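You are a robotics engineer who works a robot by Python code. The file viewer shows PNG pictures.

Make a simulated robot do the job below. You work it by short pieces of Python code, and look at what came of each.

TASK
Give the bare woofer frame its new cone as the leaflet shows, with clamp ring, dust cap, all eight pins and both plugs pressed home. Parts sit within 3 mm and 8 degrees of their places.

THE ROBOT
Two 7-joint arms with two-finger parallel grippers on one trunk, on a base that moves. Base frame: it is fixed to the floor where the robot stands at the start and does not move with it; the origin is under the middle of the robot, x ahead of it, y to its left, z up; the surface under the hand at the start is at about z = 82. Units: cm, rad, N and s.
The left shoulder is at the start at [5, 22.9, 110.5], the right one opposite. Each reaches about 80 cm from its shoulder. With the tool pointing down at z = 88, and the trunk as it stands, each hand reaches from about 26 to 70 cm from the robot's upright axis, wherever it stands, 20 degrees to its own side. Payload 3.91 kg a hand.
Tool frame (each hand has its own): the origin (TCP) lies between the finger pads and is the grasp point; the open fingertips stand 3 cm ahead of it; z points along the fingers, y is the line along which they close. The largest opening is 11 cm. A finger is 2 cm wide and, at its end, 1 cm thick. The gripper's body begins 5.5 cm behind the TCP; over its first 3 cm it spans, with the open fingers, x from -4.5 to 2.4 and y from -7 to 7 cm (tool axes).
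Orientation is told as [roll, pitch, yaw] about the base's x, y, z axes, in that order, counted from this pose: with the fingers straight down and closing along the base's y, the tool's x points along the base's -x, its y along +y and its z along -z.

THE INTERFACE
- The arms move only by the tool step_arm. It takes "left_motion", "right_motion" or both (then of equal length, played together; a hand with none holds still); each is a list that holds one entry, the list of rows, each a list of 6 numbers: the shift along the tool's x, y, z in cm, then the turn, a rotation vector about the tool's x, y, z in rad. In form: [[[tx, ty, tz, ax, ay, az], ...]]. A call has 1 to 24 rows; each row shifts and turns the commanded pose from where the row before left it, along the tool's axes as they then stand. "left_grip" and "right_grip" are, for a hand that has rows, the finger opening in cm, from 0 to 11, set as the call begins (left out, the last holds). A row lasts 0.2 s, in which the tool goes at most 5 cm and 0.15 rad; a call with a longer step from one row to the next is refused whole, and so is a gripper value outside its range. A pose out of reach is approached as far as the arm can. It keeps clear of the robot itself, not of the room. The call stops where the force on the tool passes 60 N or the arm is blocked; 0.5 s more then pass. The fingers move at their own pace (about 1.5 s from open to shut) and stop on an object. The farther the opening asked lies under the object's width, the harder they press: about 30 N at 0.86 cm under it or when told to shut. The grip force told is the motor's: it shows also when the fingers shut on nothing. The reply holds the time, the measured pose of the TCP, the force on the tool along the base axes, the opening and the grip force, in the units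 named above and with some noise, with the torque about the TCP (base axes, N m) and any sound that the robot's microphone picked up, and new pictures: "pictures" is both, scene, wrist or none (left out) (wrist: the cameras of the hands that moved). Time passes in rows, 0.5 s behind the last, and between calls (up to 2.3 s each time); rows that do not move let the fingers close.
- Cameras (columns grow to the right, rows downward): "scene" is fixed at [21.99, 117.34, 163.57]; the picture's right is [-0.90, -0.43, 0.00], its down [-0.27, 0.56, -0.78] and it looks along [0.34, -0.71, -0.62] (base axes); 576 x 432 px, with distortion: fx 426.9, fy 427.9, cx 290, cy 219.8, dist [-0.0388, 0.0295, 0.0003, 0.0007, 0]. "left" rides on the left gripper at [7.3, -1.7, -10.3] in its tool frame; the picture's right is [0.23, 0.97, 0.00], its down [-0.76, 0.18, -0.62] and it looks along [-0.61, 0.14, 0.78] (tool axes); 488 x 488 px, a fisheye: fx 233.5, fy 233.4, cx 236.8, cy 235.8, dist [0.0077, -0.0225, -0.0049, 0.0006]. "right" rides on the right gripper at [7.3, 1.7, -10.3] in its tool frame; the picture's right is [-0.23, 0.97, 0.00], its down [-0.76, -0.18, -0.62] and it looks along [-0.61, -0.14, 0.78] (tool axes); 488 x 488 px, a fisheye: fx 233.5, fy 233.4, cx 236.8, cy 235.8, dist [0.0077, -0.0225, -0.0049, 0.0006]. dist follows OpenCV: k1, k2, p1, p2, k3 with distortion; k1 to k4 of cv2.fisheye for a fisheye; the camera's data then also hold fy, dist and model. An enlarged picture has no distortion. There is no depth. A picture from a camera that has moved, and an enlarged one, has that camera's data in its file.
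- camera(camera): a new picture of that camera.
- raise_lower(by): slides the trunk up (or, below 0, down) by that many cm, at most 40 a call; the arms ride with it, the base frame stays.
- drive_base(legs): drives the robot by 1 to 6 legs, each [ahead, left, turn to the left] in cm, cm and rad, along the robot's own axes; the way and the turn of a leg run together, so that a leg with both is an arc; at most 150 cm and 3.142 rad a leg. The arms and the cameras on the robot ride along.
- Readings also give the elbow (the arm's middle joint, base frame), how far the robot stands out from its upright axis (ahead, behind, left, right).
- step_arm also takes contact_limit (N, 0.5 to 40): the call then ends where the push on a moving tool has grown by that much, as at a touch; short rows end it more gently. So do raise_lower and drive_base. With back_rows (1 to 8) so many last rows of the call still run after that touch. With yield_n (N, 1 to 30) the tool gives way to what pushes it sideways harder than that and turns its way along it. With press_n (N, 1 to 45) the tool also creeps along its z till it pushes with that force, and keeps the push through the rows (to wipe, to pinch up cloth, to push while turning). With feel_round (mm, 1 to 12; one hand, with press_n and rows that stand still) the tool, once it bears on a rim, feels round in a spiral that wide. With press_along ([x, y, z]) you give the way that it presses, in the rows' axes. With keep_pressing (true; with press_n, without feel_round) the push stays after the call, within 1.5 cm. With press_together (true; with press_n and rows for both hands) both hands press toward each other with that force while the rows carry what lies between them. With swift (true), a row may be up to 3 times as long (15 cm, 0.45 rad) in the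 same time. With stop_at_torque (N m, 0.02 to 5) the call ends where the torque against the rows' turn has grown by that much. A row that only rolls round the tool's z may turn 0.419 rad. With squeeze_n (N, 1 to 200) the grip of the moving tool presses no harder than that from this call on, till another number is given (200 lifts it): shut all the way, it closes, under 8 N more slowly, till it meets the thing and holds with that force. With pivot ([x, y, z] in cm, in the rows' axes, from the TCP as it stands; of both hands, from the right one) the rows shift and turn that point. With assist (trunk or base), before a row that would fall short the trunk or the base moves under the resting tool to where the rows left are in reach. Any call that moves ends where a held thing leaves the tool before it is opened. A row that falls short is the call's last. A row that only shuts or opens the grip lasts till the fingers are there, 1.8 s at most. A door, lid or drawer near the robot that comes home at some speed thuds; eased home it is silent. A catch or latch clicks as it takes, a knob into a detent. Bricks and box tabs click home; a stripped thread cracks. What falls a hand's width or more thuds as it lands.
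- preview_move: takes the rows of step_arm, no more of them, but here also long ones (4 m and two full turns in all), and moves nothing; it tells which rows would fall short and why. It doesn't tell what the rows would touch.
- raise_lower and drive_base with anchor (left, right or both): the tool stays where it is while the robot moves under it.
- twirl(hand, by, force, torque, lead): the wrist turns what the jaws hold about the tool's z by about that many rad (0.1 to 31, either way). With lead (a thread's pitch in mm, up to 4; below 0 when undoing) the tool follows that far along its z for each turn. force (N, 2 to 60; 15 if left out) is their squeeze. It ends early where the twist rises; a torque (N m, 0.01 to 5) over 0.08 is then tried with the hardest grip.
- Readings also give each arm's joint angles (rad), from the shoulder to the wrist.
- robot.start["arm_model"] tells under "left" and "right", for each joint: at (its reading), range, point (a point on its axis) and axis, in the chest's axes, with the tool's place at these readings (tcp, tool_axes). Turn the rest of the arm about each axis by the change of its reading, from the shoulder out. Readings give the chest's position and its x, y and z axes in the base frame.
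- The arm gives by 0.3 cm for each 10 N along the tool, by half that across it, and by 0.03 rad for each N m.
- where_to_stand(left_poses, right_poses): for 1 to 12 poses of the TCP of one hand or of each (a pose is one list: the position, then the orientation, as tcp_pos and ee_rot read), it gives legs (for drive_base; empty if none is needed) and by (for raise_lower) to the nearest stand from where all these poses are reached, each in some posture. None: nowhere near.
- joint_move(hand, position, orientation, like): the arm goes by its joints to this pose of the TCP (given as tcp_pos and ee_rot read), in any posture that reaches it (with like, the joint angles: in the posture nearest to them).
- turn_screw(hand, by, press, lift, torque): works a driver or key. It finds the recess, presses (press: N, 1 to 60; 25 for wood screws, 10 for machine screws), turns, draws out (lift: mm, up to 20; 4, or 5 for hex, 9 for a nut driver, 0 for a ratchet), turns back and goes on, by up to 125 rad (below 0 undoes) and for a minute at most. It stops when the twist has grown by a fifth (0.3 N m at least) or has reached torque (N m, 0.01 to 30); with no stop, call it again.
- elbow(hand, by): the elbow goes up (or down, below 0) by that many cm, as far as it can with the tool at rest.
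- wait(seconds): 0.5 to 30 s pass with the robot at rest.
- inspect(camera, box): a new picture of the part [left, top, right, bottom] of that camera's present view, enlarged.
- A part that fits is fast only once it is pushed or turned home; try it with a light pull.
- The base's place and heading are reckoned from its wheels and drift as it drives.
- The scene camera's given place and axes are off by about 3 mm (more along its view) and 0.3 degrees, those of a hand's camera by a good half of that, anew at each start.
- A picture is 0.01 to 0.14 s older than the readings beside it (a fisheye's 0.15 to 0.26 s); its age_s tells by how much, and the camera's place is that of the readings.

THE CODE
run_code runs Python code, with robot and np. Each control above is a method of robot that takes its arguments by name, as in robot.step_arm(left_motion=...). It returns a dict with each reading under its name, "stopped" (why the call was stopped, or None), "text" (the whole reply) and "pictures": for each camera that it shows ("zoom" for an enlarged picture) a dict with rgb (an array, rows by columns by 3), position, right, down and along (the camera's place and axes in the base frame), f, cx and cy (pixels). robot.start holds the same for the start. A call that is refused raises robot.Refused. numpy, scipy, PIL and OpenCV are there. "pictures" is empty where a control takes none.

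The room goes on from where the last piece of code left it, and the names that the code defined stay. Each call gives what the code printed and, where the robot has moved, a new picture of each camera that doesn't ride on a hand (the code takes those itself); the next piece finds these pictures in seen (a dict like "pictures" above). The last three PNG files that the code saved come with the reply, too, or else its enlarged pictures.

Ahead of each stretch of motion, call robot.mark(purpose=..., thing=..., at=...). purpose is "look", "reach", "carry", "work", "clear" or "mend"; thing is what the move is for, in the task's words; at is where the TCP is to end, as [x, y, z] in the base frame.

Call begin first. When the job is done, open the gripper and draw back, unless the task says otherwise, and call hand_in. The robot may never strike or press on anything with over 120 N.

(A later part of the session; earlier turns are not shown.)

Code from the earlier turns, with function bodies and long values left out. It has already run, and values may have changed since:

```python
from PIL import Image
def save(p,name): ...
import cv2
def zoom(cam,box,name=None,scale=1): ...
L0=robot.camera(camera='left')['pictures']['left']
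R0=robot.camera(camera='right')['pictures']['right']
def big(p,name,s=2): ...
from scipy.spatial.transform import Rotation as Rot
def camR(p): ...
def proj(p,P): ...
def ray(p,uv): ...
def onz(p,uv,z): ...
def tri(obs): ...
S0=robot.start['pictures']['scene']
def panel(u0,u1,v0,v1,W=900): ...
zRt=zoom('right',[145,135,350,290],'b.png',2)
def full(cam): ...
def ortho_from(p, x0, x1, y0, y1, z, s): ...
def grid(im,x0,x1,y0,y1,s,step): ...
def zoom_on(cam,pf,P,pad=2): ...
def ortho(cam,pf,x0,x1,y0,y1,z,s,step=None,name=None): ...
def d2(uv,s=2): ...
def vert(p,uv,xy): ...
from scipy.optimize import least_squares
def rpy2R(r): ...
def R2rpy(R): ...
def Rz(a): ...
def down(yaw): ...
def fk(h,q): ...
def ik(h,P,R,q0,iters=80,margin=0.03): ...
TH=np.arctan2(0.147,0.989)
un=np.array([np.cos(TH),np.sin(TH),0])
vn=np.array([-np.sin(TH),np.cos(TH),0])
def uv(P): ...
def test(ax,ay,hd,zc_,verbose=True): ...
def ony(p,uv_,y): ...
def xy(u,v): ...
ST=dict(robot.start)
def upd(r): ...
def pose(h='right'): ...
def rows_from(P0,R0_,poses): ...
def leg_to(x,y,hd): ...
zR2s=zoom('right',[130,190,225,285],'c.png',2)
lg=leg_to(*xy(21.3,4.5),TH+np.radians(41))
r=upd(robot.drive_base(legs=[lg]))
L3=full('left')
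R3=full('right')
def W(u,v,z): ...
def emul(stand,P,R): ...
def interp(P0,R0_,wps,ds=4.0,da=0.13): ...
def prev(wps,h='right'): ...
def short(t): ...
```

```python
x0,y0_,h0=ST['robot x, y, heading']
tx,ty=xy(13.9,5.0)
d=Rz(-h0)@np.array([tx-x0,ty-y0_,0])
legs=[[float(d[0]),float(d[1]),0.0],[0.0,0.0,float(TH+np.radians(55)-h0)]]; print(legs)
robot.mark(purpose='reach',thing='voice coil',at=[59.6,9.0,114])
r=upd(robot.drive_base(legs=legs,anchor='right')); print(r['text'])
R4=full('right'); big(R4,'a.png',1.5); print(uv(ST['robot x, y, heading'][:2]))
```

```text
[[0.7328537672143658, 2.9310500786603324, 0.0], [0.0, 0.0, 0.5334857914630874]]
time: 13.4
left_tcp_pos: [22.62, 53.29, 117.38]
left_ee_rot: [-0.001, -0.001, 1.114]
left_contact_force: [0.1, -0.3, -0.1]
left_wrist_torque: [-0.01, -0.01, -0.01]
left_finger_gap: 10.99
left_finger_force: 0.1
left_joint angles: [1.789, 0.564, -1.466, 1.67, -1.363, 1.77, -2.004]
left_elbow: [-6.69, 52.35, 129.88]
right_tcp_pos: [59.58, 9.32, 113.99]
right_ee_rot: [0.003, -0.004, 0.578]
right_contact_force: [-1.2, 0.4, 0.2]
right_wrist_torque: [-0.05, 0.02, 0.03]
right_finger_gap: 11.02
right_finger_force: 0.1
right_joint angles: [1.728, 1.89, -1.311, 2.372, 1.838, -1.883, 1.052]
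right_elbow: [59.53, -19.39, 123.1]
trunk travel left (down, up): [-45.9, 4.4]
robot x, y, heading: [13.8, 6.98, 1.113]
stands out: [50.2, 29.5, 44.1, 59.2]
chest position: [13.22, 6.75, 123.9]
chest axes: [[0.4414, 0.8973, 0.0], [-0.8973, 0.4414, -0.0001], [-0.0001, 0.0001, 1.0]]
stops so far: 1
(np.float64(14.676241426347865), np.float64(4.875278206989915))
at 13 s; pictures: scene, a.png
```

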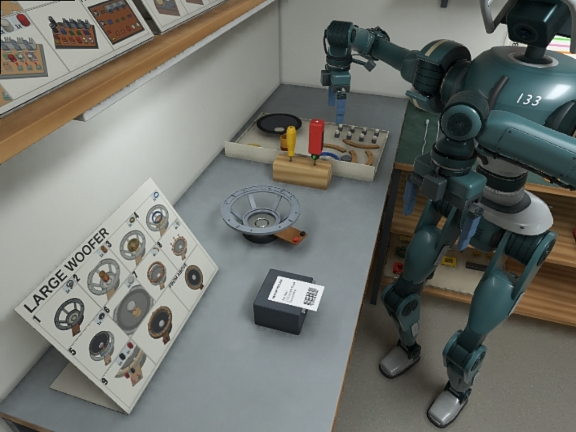

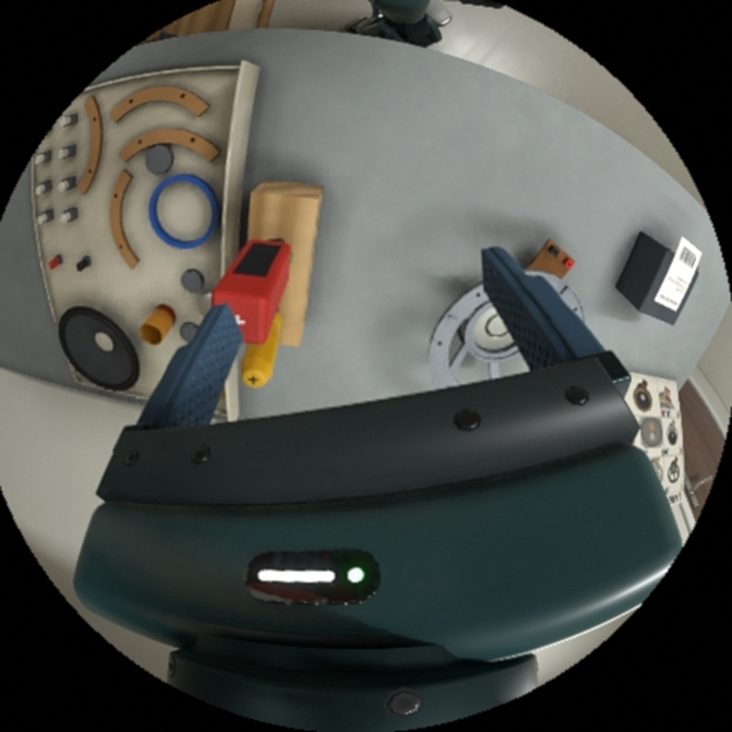

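```python
from scipy import ndimage as ndi
from scipy.interpolate import CubicSpline, PchipInterpolator
def circ(c,r,n=(0,0,1),a=None):
    n=np.array(n,float); n/=np.linalg.norm(n); e1=np.array([1.,0,0])-n*n[0]; e1/=np.linalg.norm(e1); e2=np.cross(n,e1)
    if a is None: a=np.linspace(0,2*np.pi,120,endpoint=False)
    return np.array(c,float)+r*(np.outer(np.cos(a),e1)+np.outer(np.sin(a),e2))
def edges(p,P,w=6,pol=0,chan=None,minstr=2.0,sig=0.8):
    q=proj(p,P); t=np.gradient(q,axis=0); t/=np.linalg.norm(t,axis=1)[:,None]+1e-9; nn=np.stack([t[:,1],-t[:,0]],1)
    im=p['rgb'].astype(float)
    if chan is not None: im=(im@np.array(chan,float))[...,None]
    s=np.arange(-w,w+0.01,0.25); X=q[:,0,None]+nn[:,0,None]*s; Y=q[:,1,None]+nn[:,1,None]*s
    pr=np.stack([ndi.map_coordinates(ndi.gaussian_filter(im[...,k],sig),[Y,X],order=3,mode='nearest') for k in range(im.shape[2])],-1)
    g=np.gradient(pr,0.25,axis=1)
    g=np.linalg.norm(g,axis=2)/np.sqrt(g.shape[2]) if pol==0 else pol*g.mean(2)
    j=g.argmax(1); st=g.max(1); H,W_=im.shape[:2]
    ok=(j>0)&(j<len(s)-1)&(st>minstr)&(q[:,0]>2)&(q[:,0]<W_-3)&(q[:,1]>2)&(q[:,1]<H-3)
    return q+nn*s[j][:,None],ok
def fit2d(xy_,r=None):
    c0=xy_.mean(0); A=np.c_[2*xy_,np.ones(len(xy_))]; s=np.linalg.lstsq(A,(xy_**2).sum(1),rcond=None)[0]; c0=s[:2]; r0=np.sqrt(s[2]+c0@c0)
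    if r is None:
        o=least_squares(lambda v:np.linalg.norm(xy_-v[:2],axis=1)-v[2],np.r_[c0,r0],loss='cauchy',f_scale=0.015); return o.x[:2],o.x[2],np.median(np.abs(o.fun))
    o=least_squares(lambda v:np.linalg.norm(xy_-v,axis=1)-r,c0,loss='cauchy',f_scale=0.015); return o.x,r,np.median(np.abs(o.fun))
def fitc(p,c,r,arcs=((0,360),),ws=(8,4,2.5),fixr=False,**kw):
    c=np.array(c,float)
    for w in ws:
        pts=[]
        for a0,a1 in arcs:
            e,ok=edges(p,circ(c,r,a=np.radians(np.linspace(a0,a1,max(8,int((a1-a0)/2.5))))),w,**kw); pts.append(e[ok])
        pts=np.vstack(pts); c[:2],r,res=fit2d(onz(p,pts,c[2])[:,:2],r if fixr else None)
    return c,float(r),float(res),pts
def draw(p,curves=(),pts=(),name='a.png',s=2,crop=None):
    im=np.array(Image.fromarray(p['rgb']).resize((p['rgb'].shape[1]*s,p['rgb'].shape[0]*s),Image.LANCZOS))
    cols=[(0,255,0),(255,0,255),(0,255,255),(255,255,0),(255,60,60),(255,255,255)]
    for i,Pc in enumerate(curves):
        for q in (proj(p,Pc)+0.5)*s-0.5:
            if np.isfinite(q).all() and np.abs(q).max()<1e4: cv2.circle(im,(int(round(q[0]*16)),int(round(q[1]*16))),16,cols[i%6],-1,cv2.LINE_AA,4)
    for q in pts:
        q=(np.array(q)+0.5)*s-0.5; cv2.circle(im,(int(round(q[0]*16)),int(round(q[1]*16))),14,(255,0,0),-1,cv2.LINE_AA,4)
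    if name: Image.fromarray(im).save(name)
    return im
def look(cam,c,rad,h=0,pf=None):
    pf=pf or (S0 if cam=='scene' else full(cam)); c=np.array(c,float)
    return zoom_on(cam,pf,np.vstack([circ(c,rad),circ(c+[0,0,h],rad)]))
# paths
def spline_path(P0,R0_,wps,vmax=4.6,wmax=0.14,acc=1.6,vend=0.5):
    Ps=[P0]+[np.array(w[0],float) for w in wps]; Rs=[R0_]+[w[1] for w in wps]
    rv=[Rot.from_matrix(Rs[i].T@Rs[i+1]).as_rotvec() for i in range(len(wps))]
    L=np.array([max(np.linalg.norm(Ps[i+1]-Ps[i]),1e-4,np.linalg.norm(rv[i])*5) for i in range(len(wps))]); t=np.r_[0,np.cumsum(L)]
    f=PchipInterpolator(t,np.array(Ps)) if len(wps)>1 else (lambda x:P0+np.multiply.outer(x/t[-1],Ps[1]-P0))
    tt=np.linspace(0,t[-1],800); PP=f(tt)
    def Rat(x):
        i=min(np.searchsorted(t,x,side='right')-1,len(wps)-1); return Rs[i]@Rot.from_rotvec(rv[i]*(x-t[i])/L[i]).as_matrix()
    seg=np.minimum(np.searchsorted(t,(tt[1:]+tt[:-1])/2,side='right')-1,len(wps)-1)
    da=np.array([np.linalg.norm(rv[i])/L[i] for i in seg])*np.diff(tt)
    ds=np.maximum(np.linalg.norm(np.diff(PP,axis=0),axis=1),da*vmax/wmax)+1e-9; S=np.r_[0,np.cumsum(ds)]
    n=1
    while True:
        k=np.arange(n); v=np.minimum(np.minimum(vmax,acc*(k+0.8)),vend+acc*(n-1-k))
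        if v.sum()>=S[-1]: break
        n+=1
    s=np.cumsum(v)/v.sum()*S[-1]; x=np.interp(s,S,tt)
    return [(f(np.array([xx]))[0],Rat(xx)) for xx in x]
CMD={}
LOG=[]
def brief(r,h='right'):
    s='t %.1f %s pos %s rot %s F %s T %s gap %.2f gf %.1f elbow %s q %s chest z %.1f'%(r['time'],h,r[h+'_tcp_pos'],r[h+'_ee_rot'],r[h+'_contact_force'],r[h+'_wrist_torque'],r[h+'_finger_gap'],r[h+'_finger_force'],r[h+'_elbow'],r[h+'_joint angles'],r['chest position'][2])
    known=('time','left_','right_','trunk','robot x','stands out','chest','stops so far')
    ex=[l for l in r['text'].split('\n') if not l.startswith(known) or 'short' in l or 'mean' in l]
    print(s,*ex,sep='\n   ')
def cmd(h='right'): return CMD.get(h) or pose(h)
def send(poses,h='right',grip=None,**kw):
    P,R=cmd(h); rows=rows_from(P,R,poses)
    if grip is not None: kw[h+'_grip']=float(grip)
    r=upd(robot.step_arm(**{h+'_motion':[rows]},**kw)); LOG.append(r)
    if r['stopped'] or any(k in kw for k in('press_n','yield_n')): CMD.pop(h,None)
    else: CMD[h]=poses[-1]
    brief(r,h)
    if h in CMD:
        Pm,Rm=pose(h); print('   off cmd',(Pm-CMD[h][0]).round(2),Rot.from_matrix(Rm@CMD[h][1].T).as_rotvec().round(3))
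    return r
def go(wps,h='right',grip=None,hold=0,check=True,vmax=4.6,acc=1.6,vend=0.5,**kw):
    P,R=cmd(h); poses=spline_path(P,R,wps,vmax=vmax,acc=acc,vend=vend); poses+=[poses[-1]]*hold
    if len(poses)>24: raise ValueError('too many rows %d'%len(poses))
    if check:
        t=robot.preview_move(**{h+'_motion':[rows_from(P,R,poses)]})['text']
        if 'short' in t: raise ValueError(t)
    return send(poses,h,grip,**kw)
zc4=look('right',(87.5,-13,82.3),3,5.5,R4)
c,rr,res,pts=fitc(zc4,(87.3,-12.8,87.6),1.95,ws=(14,8,4)); print(c,rr,res)
draw(zc4,[circ(c,rr),circ([c[0],c[1],82.3],rr)],[],'a.png')
```

```text
[ 86.758 -12.072  87.6  ] 1.9081067914697203 0.015791680708282074
at 13 s; pictures: a.png
```

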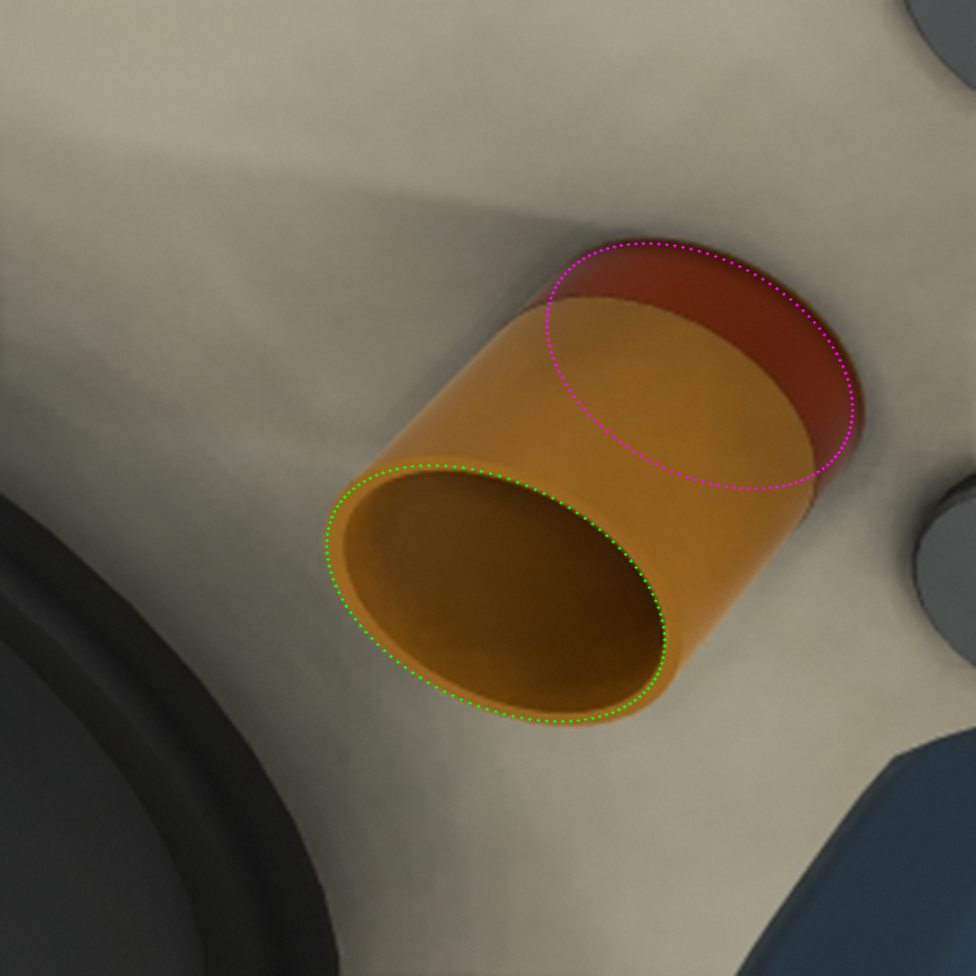

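```python
Y0=down(TH)
robot.mark(purpose='reach',thing='voice coil',at=[86.7,-12.0,89.2])
r=go([((70,-4,112.5),down(0.35)),((81,-11.5,105),Y0),((86.5,-12,96),Y0)],grip=6.5)
R5=full('right'); big(R5,'a.png',2)
zc5=look('right',(86.7,-12,82.3),2.8,5.5,R5); big(zc5,'b.png')
```

```text
t 16.5 right pos [86.78, -11.99, 96.0] rot [0.004, 0.0, 0.15] F [0.0, -0.2, 0.5] T [-0.01, 0.0, 0.0] gap 6.47 gf 0.0 elbow [58.76, -19.4, 123.94] q [1.478, 1.911, -1.84, 1.162, 1.752, -1.258, 0.18] chest z 123.7
   right joints allow a turn about the tool's z of: [2.793, -3.142]
   off cmd [0.28 0.01 0.  ] [0.004 0.001 0.002]
at 16 s; pictures: scene, a.png, b.png
```

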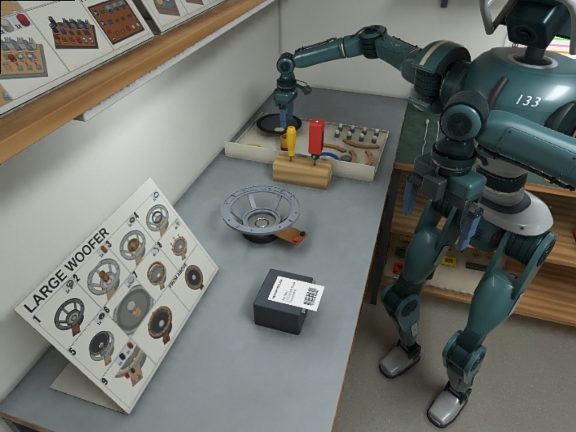

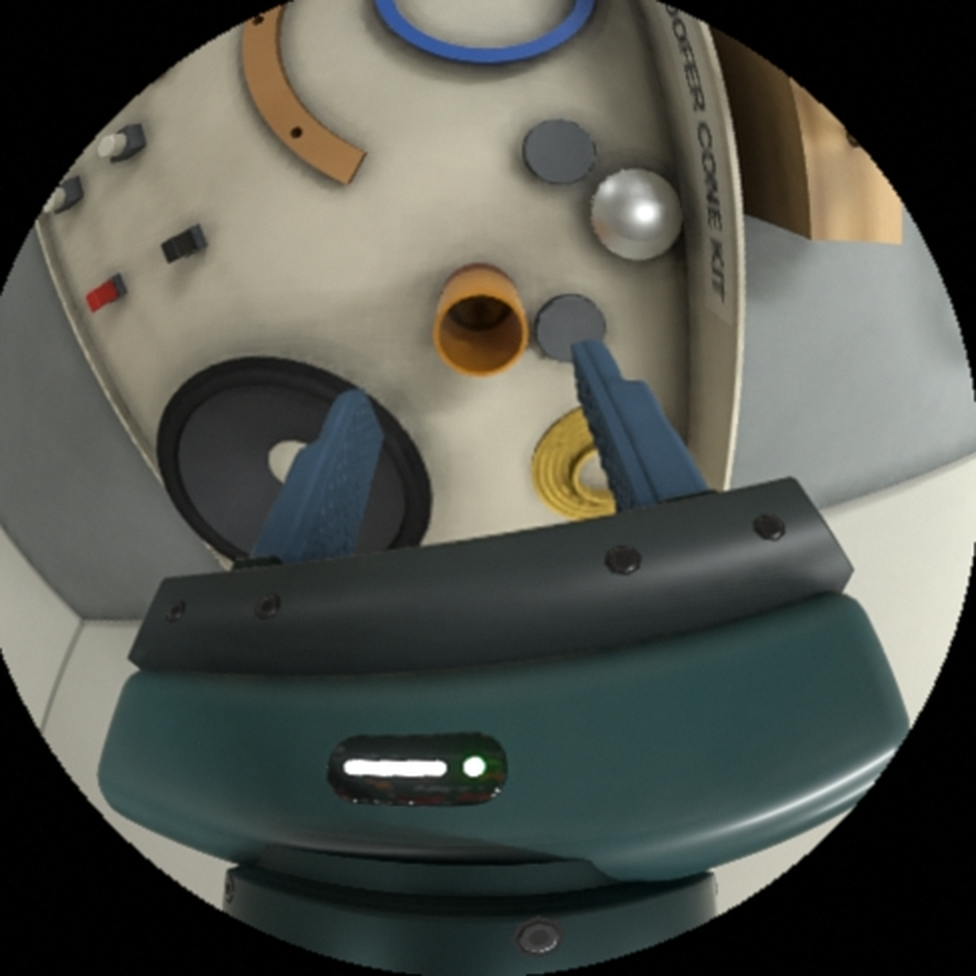

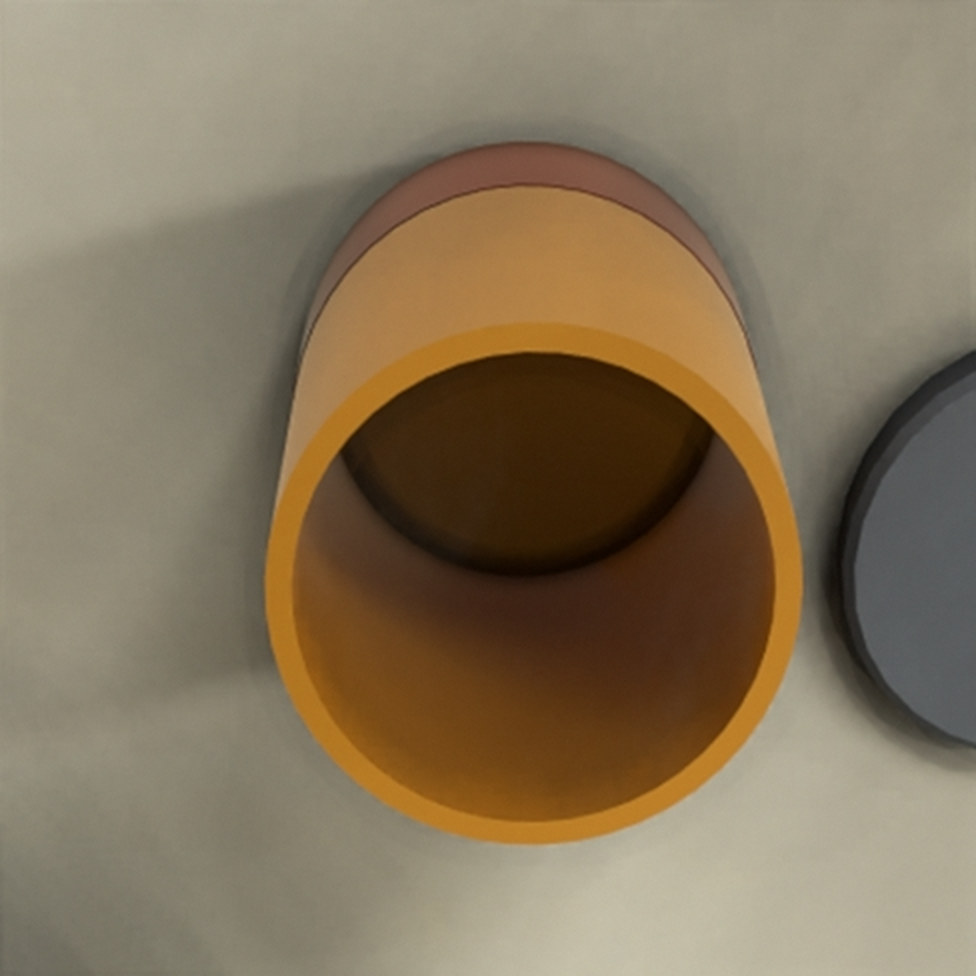

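```python
def fitmulti(obs,c,r,iters=(6,3,2),fixz=False,fixr=False):
    # obs: list of (pic,arcs,kw); joint fit of a level circle
    c=np.array(c,float)
    for w in iters:
        data=[]
        for p,arcs,kw in obs:
            pts=[]
            for a0,a1 in arcs:
                e,ok=edges(p,circ(c,r,a=np.radians(np.linspace(a0,a1,max(8,int((a1-a0)/2.5))))),w,**kw); pts.append(e[ok])
            data.append((p,np.vstack(pts)))
        def f(v):
            z=c[2] if fixz else v[2]; rr=r if fixr else v[3]
            return np.concatenate([np.linalg.norm(onz(p,e,z)[:,:2]-v[:2],axis=1)-rr for p,e in data]+[1e-4*(v[2:]-[c[2],r])])
        o=least_squares(f,np.r_[c,r],loss='cauchy',f_scale=0.015); c=np.r_[o.x[:2],c[2] if fixz else o.x[2]]; r=r if fixr else o.x[3]
    return c,float(r),float(np.median(np.abs(o.fun)))
c0=onz(zc5,d2((534,585)),87.6)[0]; print(c0)
ci,ri,res,_=fitc(zc5,c0,1.8,ws=(8,4,2.5)); co,ro,res2,_=fitc(zc5,ci,2.0,ws=(4,2.5)); print(ci,ri,res,co,ro,res2)
cb,rb,res,_=fitc(zc5,[ci[0],ci[1],82.3],2.02,arcs=((140,240),),ws=(8,4),fixr=True); print('bottom',cb,res)
print(fitmulti([(zc5,((0,360),),{}),(zc4,((0,360),),{})],ci,ri))
P,R=pose(); print('cam in tool',R.T@(R5['position']-P),(camR(R5)@R).round(4))
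P,R=np.array(robot.start['right_tcp_pos']),rpy2R(robot.start['right_ee_rot']); print(R.T@(R0['position']-P),(camR(R0)@R).round(4))
P,R=np.array(robot.start['left_tcp_pos']),rpy2R(robot.start['left_ee_rot']); print(R.T@(L0['position']-P),(camR(L0)@R).round(4))
def bright(p,g=0.5,gain=1.6):
    q=dict(p); q['rgb']=(255*np.clip(gain*(p['rgb']/255.)**g-0.15,0,1)).astype(np.uint8); return q
zk5=zoom('right',[72,170,222,290]); big(bright(zk5),'a.png')
zk5b=zoom('right',[72,175,132,235]); big(bright(zk5b),'b.png')
zcap5=look('right',(81.3,-4.6,82.3),3.5,1.5,R5); big(zcap5,'c.png')
zsp5=look('right',(98,-5,82.3),5.2,1.5,R5)
```

```text
[ 86.576 -11.682  87.6  ]
[ 86.693 -11.696  87.6  ] 1.8163685356913828 5.545312187971163e-05 [ 86.692 -11.696  87.6  ] 2.018346074367883 4.103128618826446e-05
bottom [ 86.709 -11.69   82.3  ] 0.0036824227788163633
(array([ 86.619, -11.694,  87.786]), 1.798816566234803, 0.00018859813329519248)
cam in tool [  7.382   1.653 -10.383] [[-0.227  0.974 -0.   ]
 [-0.763 -0.178 -0.621]
 [-0.605 -0.141  0.784]]
[  7.403   1.675 -10.469] [[-0.226  0.974 -0.001]
 [-0.763 -0.178 -0.621]
 [-0.605 -0.139  0.784]]
[  7.339  -1.638 -10.291] [[ 0.229  0.974 -0.002]
 [-0.761  0.177 -0.624]
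 [-0.607  0.144  0.781]]
at 16 s; pictures: a.png, b.png, c.png
```

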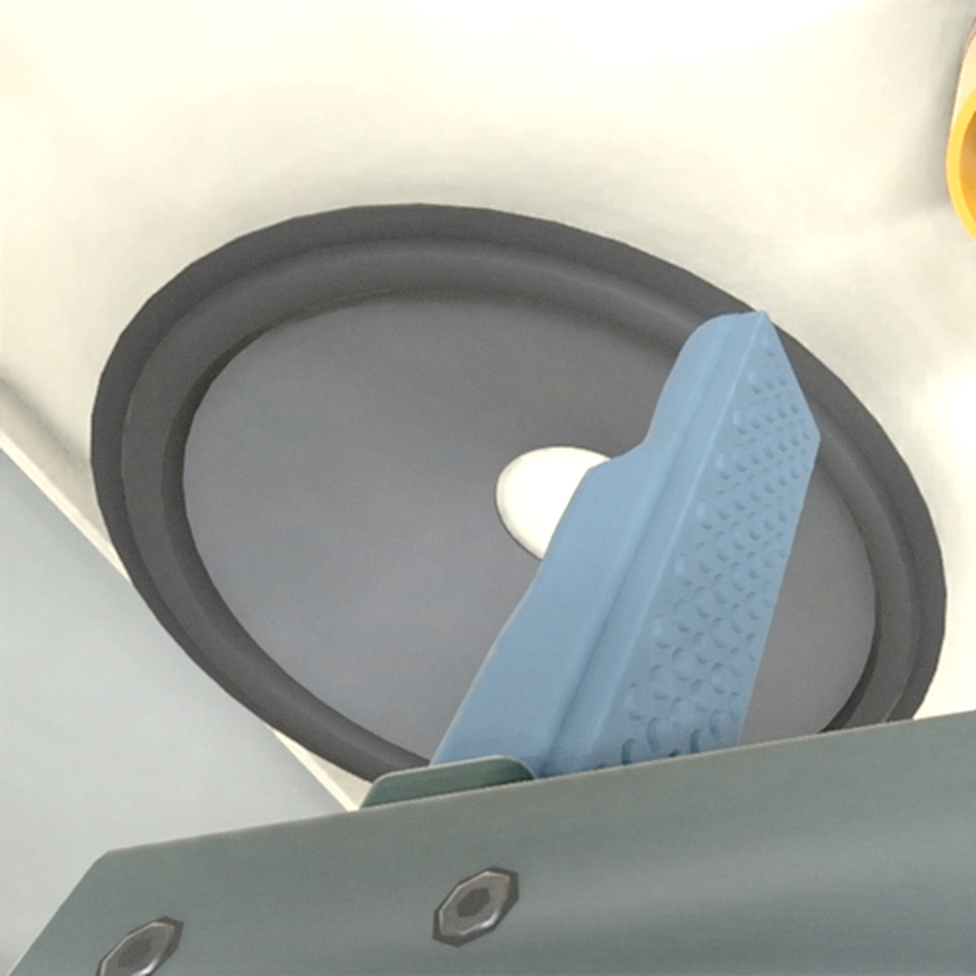

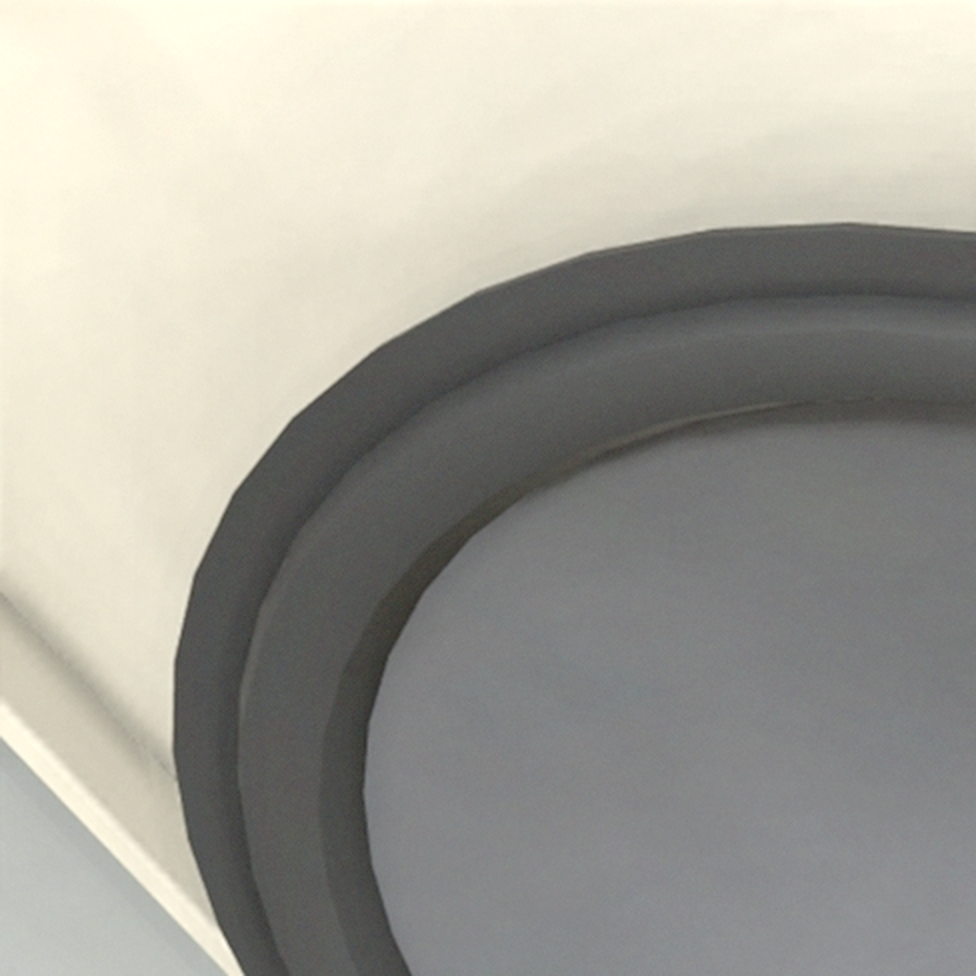

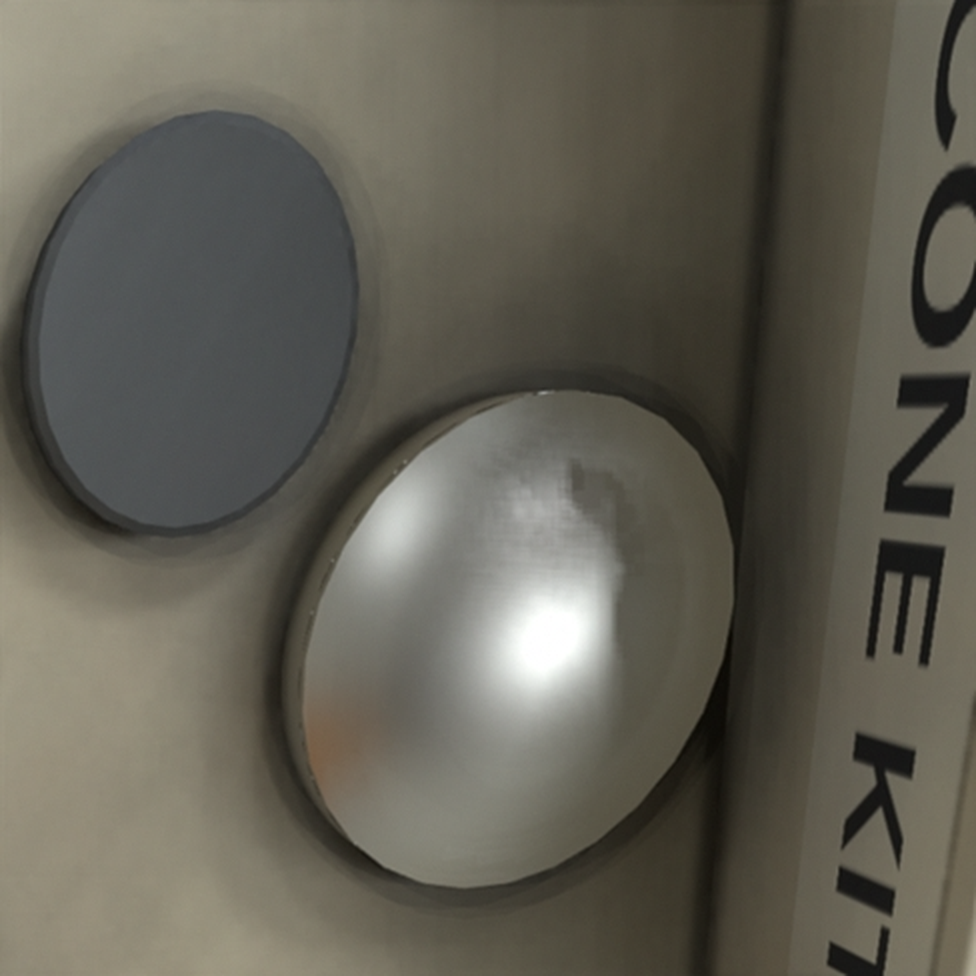

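```python
def edges(p,P,w=6,pol=0,chan=None,minstr=2.0,sig=0.8):
    q=proj(p,P); t=np.gradient(q,axis=0); t/=np.linalg.norm(t,axis=1)[:,None]+1e-9; nn=np.stack([t[:,1],-t[:,0]],1)
    im=p['rgb'].astype(float)
    if chan is not None: im=(im@np.array(chan,float))[...,None]
    s=np.arange(-w,w+0.01,0.25); X=q[:,0,None]+nn[:,0,None]*s; Y=q[:,1,None]+nn[:,1,None]*s
    pr=np.stack([ndi.map_coordinates(ndi.gaussian_filter(im[...,k],sig),[Y,X],order=3,mode='nearest') for k in range(im.shape[2])],-1)
    g=np.gradient(pr,0.25,axis=1)
    g=np.linalg.norm(g,axis=2)/np.sqrt(g.shape[2]) if pol==0 else pol*g.mean(2)
    j=g.argmax(1); st=g.max(1); H,W_=im.shape[:2]; i=np.arange(len(j)); jj=np.clip(j,1,len(s)-2)
    a,b,c=g[i,jj-1],g[i,jj],g[i,jj+1]; off=np.clip(0.5*(a-c)/(a-2*b+c-1e-9),-1,1)*0.25
    ok=(j>0)&(j<len(s)-1)&(st>minstr)&(q[:,0]>2)&(q[:,0]<W_-3)&(q[:,1]>2)&(q[:,1]<H-3)
    return q+nn*(s[j]+off)[:,None],ok
# nominal mount
Rm0=camR({'right':[-0.2272,0.9738,0],'down':[-0.7627,-0.178,-0.6218],'along':[-0.6055,-0.1413,0.7832]}); tm0=np.array([7.35,1.68,-10.35])
def intool(p,Rm=None,tm=None):
    Rm=Rm0 if Rm is None else Rm; tm=tm0 if tm is None else tm
    q=dict(p); q['position']=tm; q['right'],q['down'],q['along']=Rm; return q
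def line(a,b,n=30): return np.linspace(np.array(a,float),np.array(b,float),n)
def fingerlines(g):
    return [np.vstack([line((1,s*g/2,-3),(1,s*g/2,3)),line((1,s*g/2,3),(-1,s*g/2,3),12),line((-1,s*g/2,3),(-1,s*g/2,-3))]) for s in(-1,1)]
zf1=zoom('right',[158,188,200,230]); zf2=zoom('right',[272,162,314,204])
a=draw(intool(zf1),fingerlines(6.47),name='a.png'); b=draw(intool(zf2),fingerlines(6.47),name='b.png')
```

```text
at 16 s; pictures: a.png, b.png
```

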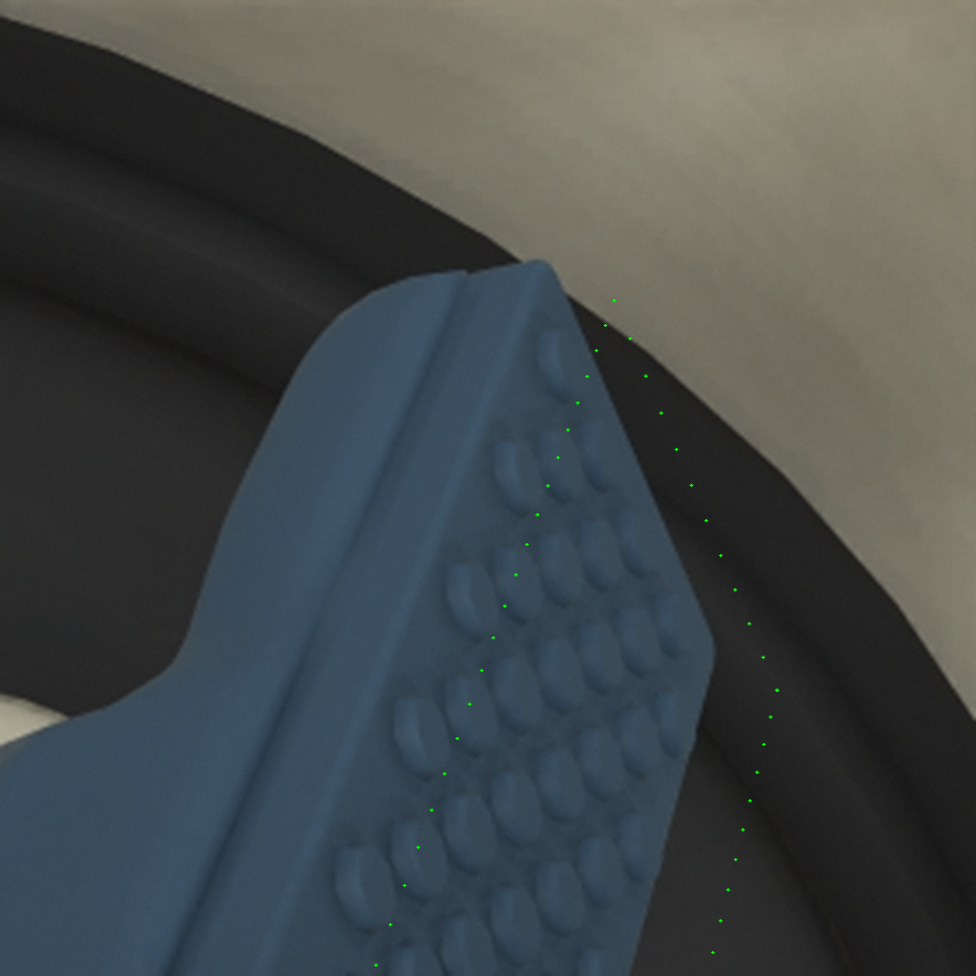

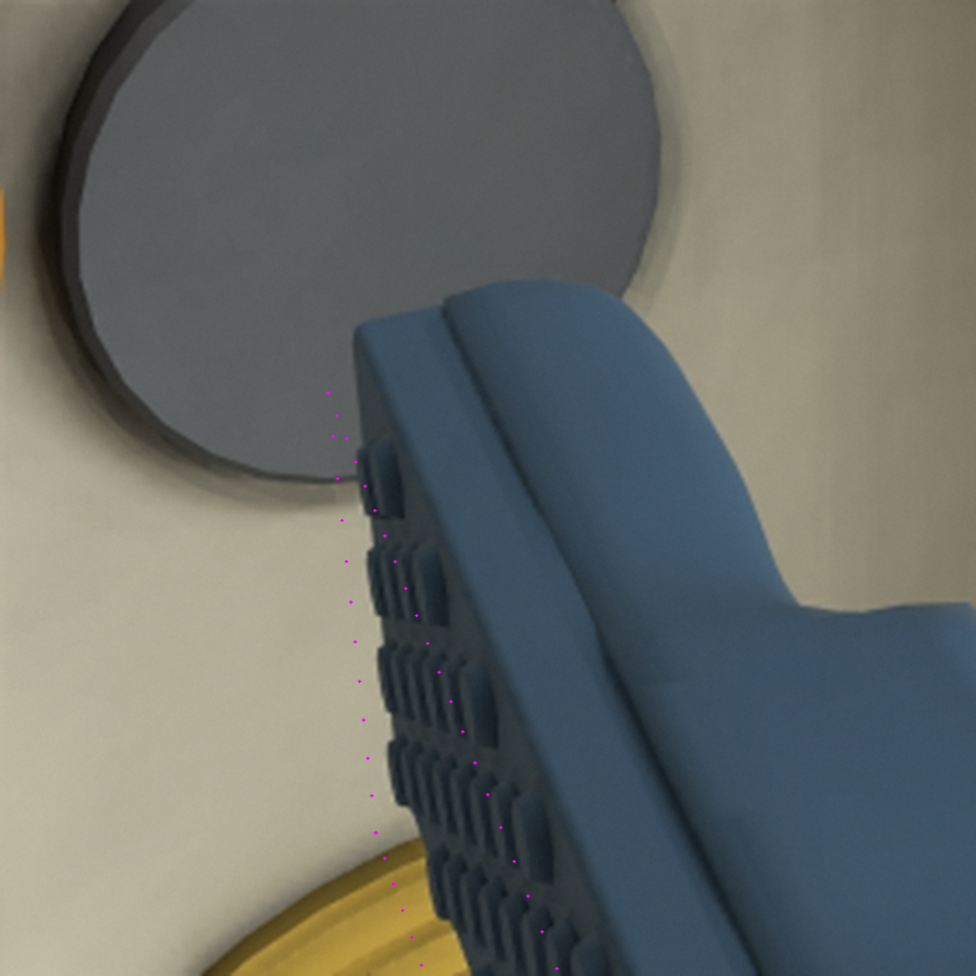

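```python
obsF=[(zf1,(541,256),6.47,-1,1),(zf1,(717,652),6.47,-1,-1),(zf2,(352,325),6.47,1,1),(zR2s,(251,139),11.02,-1,1),(zR2s,(374,363),11.02,-1,-1),(zRt,(804,295),11.02,1,1),(zRt,(802,420),11.02,1,-1),(zRt,(64,461),11.02,-1,1),(zRt,(111,557),11.02,-1,-1)]
for p,q,g,s,sx in obsF: print(g,s,sx,onz(intool(p),d2(q),3.0)[0]-[sx,s*g/2,3])
def f(v):
    return np.concatenate([(onz(intool(p,Rm0@Rot.from_rotvec(v[5:8]).as_matrix(),tm0+v[:3]),d2(q),3.0)[0]-[sx*v[3],s*(g/2+v[4]),3])[:2]/0.02 for p,q,g,s,sx in obsF]+[v[:3]/0.2,v[5:8]/0.003])
o=least_squares(f,[0,0,0,1,0.1,0,0,0]); print(o.x,np.abs(o.fun[:18]).max()*0.02)
```

```text
6.47 -1 1 [ 0.258 -0.216  0.   ]
6.47 -1 -1 [ 0.252 -0.189  0.   ]
6.47 1 1 [0.253 0.117 0.   ]
11.02 -1 1 [ 0.242 -0.241 -0.   ]
11.02 -1 -1 [ 0.259 -0.222  0.   ]
11.02 1 1 [0.298 0.171 0.   ]
11.02 1 -1 [ 0.305  0.157 -0.   ]
11.02 -1 1 [ 0.215 -0.156 -0.   ]
11.02 -1 -1 [ 0.326 -0.227  0.   ]
[-0.32   0.027  0.09   0.976  0.146  0.     0.    -0.002] 0.05970117673330222
at 16 s; pictures: none, as the robot has not moved
```

```python
CAL={'dt':np.array([-0.31,0.03,0.08]),'dr':np.zeros(3)}
def toolpose(p):
    p=p.get('raw',p); Rt=camR(p).T@Rm0; return p['position']-Rt@tm0,Rt
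def fix(p):
    raw=p.get('raw',p); Pt,Rt=toolpose(raw); q=dict(raw); q['raw']=raw
    q['position']=Pt+Rt@(tm0+CAL['dt']); q['right'],q['down'],q['along']=Rm0@Rot.from_rotvec(CAL['dr']).as_matrix()@Rt.T
    return q
def tl(p):
    raw=p.get('raw',p); q=intool(raw,Rm0@Rot.from_rotvec(CAL['dr']).as_matrix(),tm0+CAL['dt']); q['raw']=raw; return q
def sync():
    p=full('right'); CMD['right']=toolpose(p); return fix(p)
def rlook(pf,c,rad,h=0): return fix(look('right',c,rad,h,pf))
Rf=sync(); print(CMD['right'][0],R2rpy(CMD['right'][1]))
cc,rr,res=fitmulti([(fix(zc5),((0,360),),{})],(86.94,-11.62,87.69),1.8,fixr=True); print(cc,res)
r=go([((cc[0],cc[1],92),Y0),((cc[0],cc[1],cc[2]+1.0),Y0)],vmax=2.5)
r=send([CMD['right']],grip=0,squeeze_n=12)
Rf=sync(); print(CMD['right'][0]); big(Rf,'a.png',1.5)
zc6=rlook(Rf,cc-[0,0,5.3],2.6,5.5); 
ci,ri,res,_=fitc(zc6,cc,1.8,arcs=((120,240),(-50,50)),ws=(12,6,3)); print(ci,ri,res); draw(zc6,[circ(ci,ri)],[],'b.png')
```

```text
[ 86.746 -12.017  96.029] [0.005 0.001 0.15 ]
[ 86.928 -11.618  87.69 ] 0.0009338162564933583
t 17.8 right pos [87.21, -11.27, 90.42] rot [-0.044, -0.016, 0.147] F [1.3, 2.8, 43.0] T [-1.46, -0.08, 0.1] gap 6.46 gf 0.1 elbow [61.64, -16.21, 123.65] q [1.468, 1.765, -2.122, 1.049, 1.904, -1.025, 0.164] chest z 124.5
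   right joints allow a turn about the tool's z of: [2.793, -3.142]
   off cmd [0.28 0.35 1.73] [-0.041 -0.022 -0.001]
t 21.4 right pos [87.32, -10.24, 89.54] rot [0.01, -0.026, 0.152] F [9.0, 14.6, 20.6] T [0.2, -0.22, 0.05] gap 0.00 gf 11.5 elbow [61.51, -16.22, 123.45] q [1.484, 1.765, -2.147, 1.052, 1.965, -0.99, 0.127] chest z 124.3
   left_mean force: [0.14, 0.08, 0.14]
   right_mean force: [9.32, 2.58, 38.28]
   right joints allow a turn about the tool's z of: [2.793, -3.142]
   off cmd [0.39 1.38 0.85] [ 0.014 -0.024  0.005]
[ 87.388 -10.361  89.68 ]
[ 86.989 -11.648  87.69 ] 1.8176208081153158 0.012814680719317795
at 21 s; pictures: scene, a.png, b.png
```

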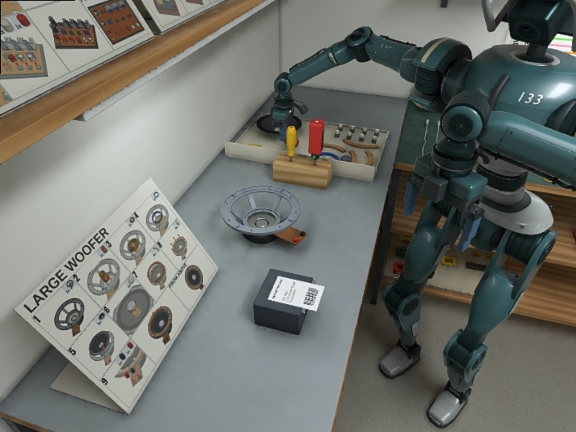

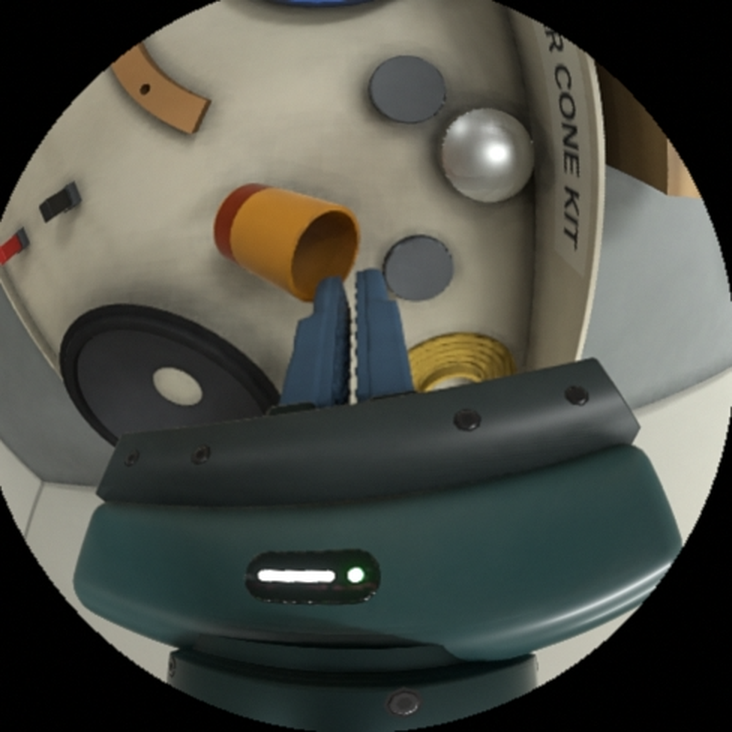

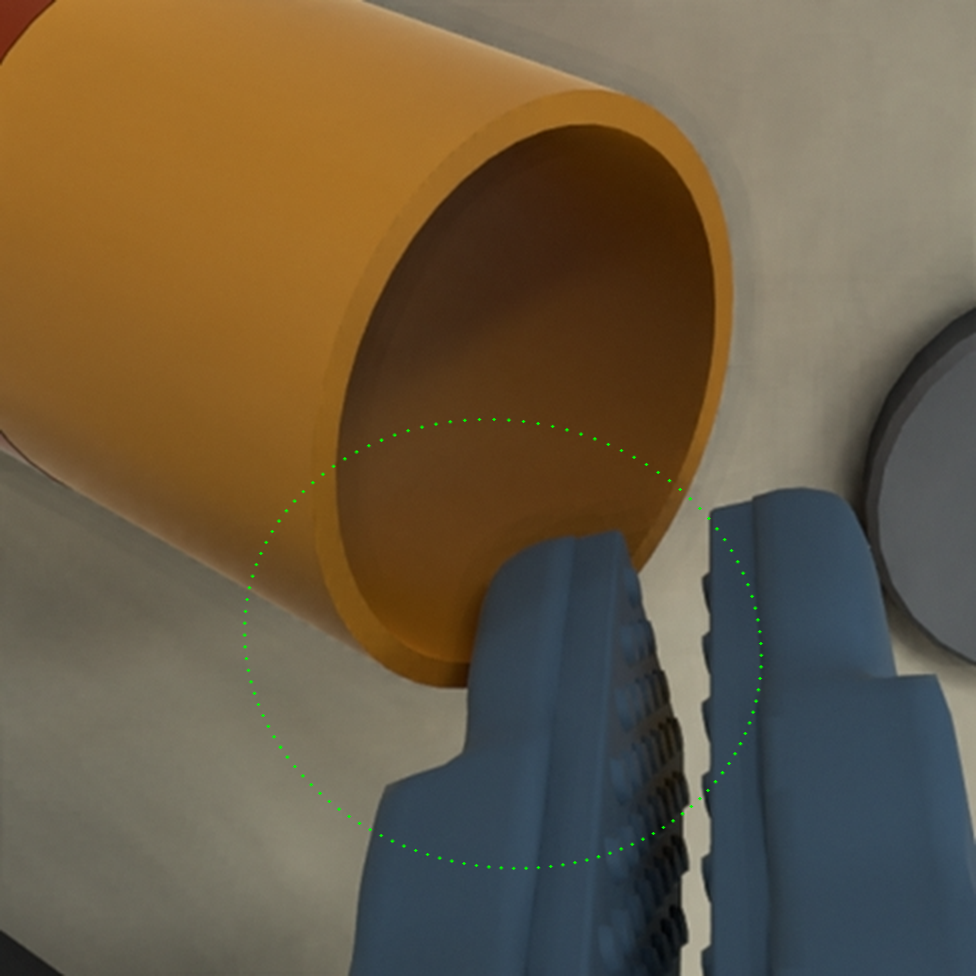

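```python
Rf=sync(); P,R=CMD['right']; print(P,R2rpy(R))
z7=rlook(Rf,(86,-14,82.3),4.5,5); big(z7,'a.png')
zs7=look('scene',(87,-14,82.3),7,9); big(zs7,'b.png')
def fit3(p,c,n,r,arcs=((0,360),),ws=(10,5,3),**kw):
    c=np.array(c,float); n=np.array(n,float)/np.linalg.norm(n)
    for w in ws:
        pts=[]
        for a0,a1 in arcs:
            e,ok=edges(p,circ(c,r,n,np.radians(np.linspace(a0,a1,max(8,int((a1-a0)/2.5))))),w,**kw); pts.append(e[ok])
        c,n,res=solve3([(p,np.vstack(pts),r,0)],c,n)
    return c,n,res
def solve3(data,c,n,fs=0.015):
    # data: (pic,pixels,radius,offset along the axis)
    n=np.array(n,float)/np.linalg.norm(n); e1=np.cross(n,[0.3,0.9,0.1]); e1/=np.linalg.norm(e1); e2=np.cross(n,e1)
    ds=[ray(p,q) for p,q,_,_ in data]
    def f(v):
        m=n+v[3]*e1+v[4]*e2; m/=np.linalg.norm(m); out=[]
        for (p,q,r,h),d in zip(data,ds):
            cc_=v[:3]+h*m; t=((cc_-p['position'])@m)/(d@m); out.append(np.linalg.norm(p['position']+d*t[:,None]-cc_,axis=1)-r)
        return np.concatenate(out)
    o=least_squares(f,np.r_[c,0,0],loss='cauchy',f_scale=fs); m=n+o.x[3]*e1+o.x[4]*e2
    return o.x[:3],m/np.linalg.norm(m),float(np.median(np.abs(o.fun)))
pts=d2([(590,125),(500,165),(420,255),(365,360),(337,470),(350,580),(400,650),(450,662),(655,160),(700,230),(715,320),(700,430),(665,510)])
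for n0 in ((0,0.7,0.7),(0,-0.7,0.7)):
    print(solve3([(zc6,pts,1.8,0)],(86,-12,86),n0,0.2))
```

```text
[ 87.388 -10.361  89.68 ] [ 0.008 -0.03   0.152]
(array([ 85.36 , -11.177,  87.34 ]), array([0.137, 0.745, 0.652]), 0.02318038315847537)
(array([ 85.212, -11.369,  87.386]), array([-0.634, -0.62 ,  0.462]), 0.027961612466509633)
at 21 s; pictures: a.png, b.png
```

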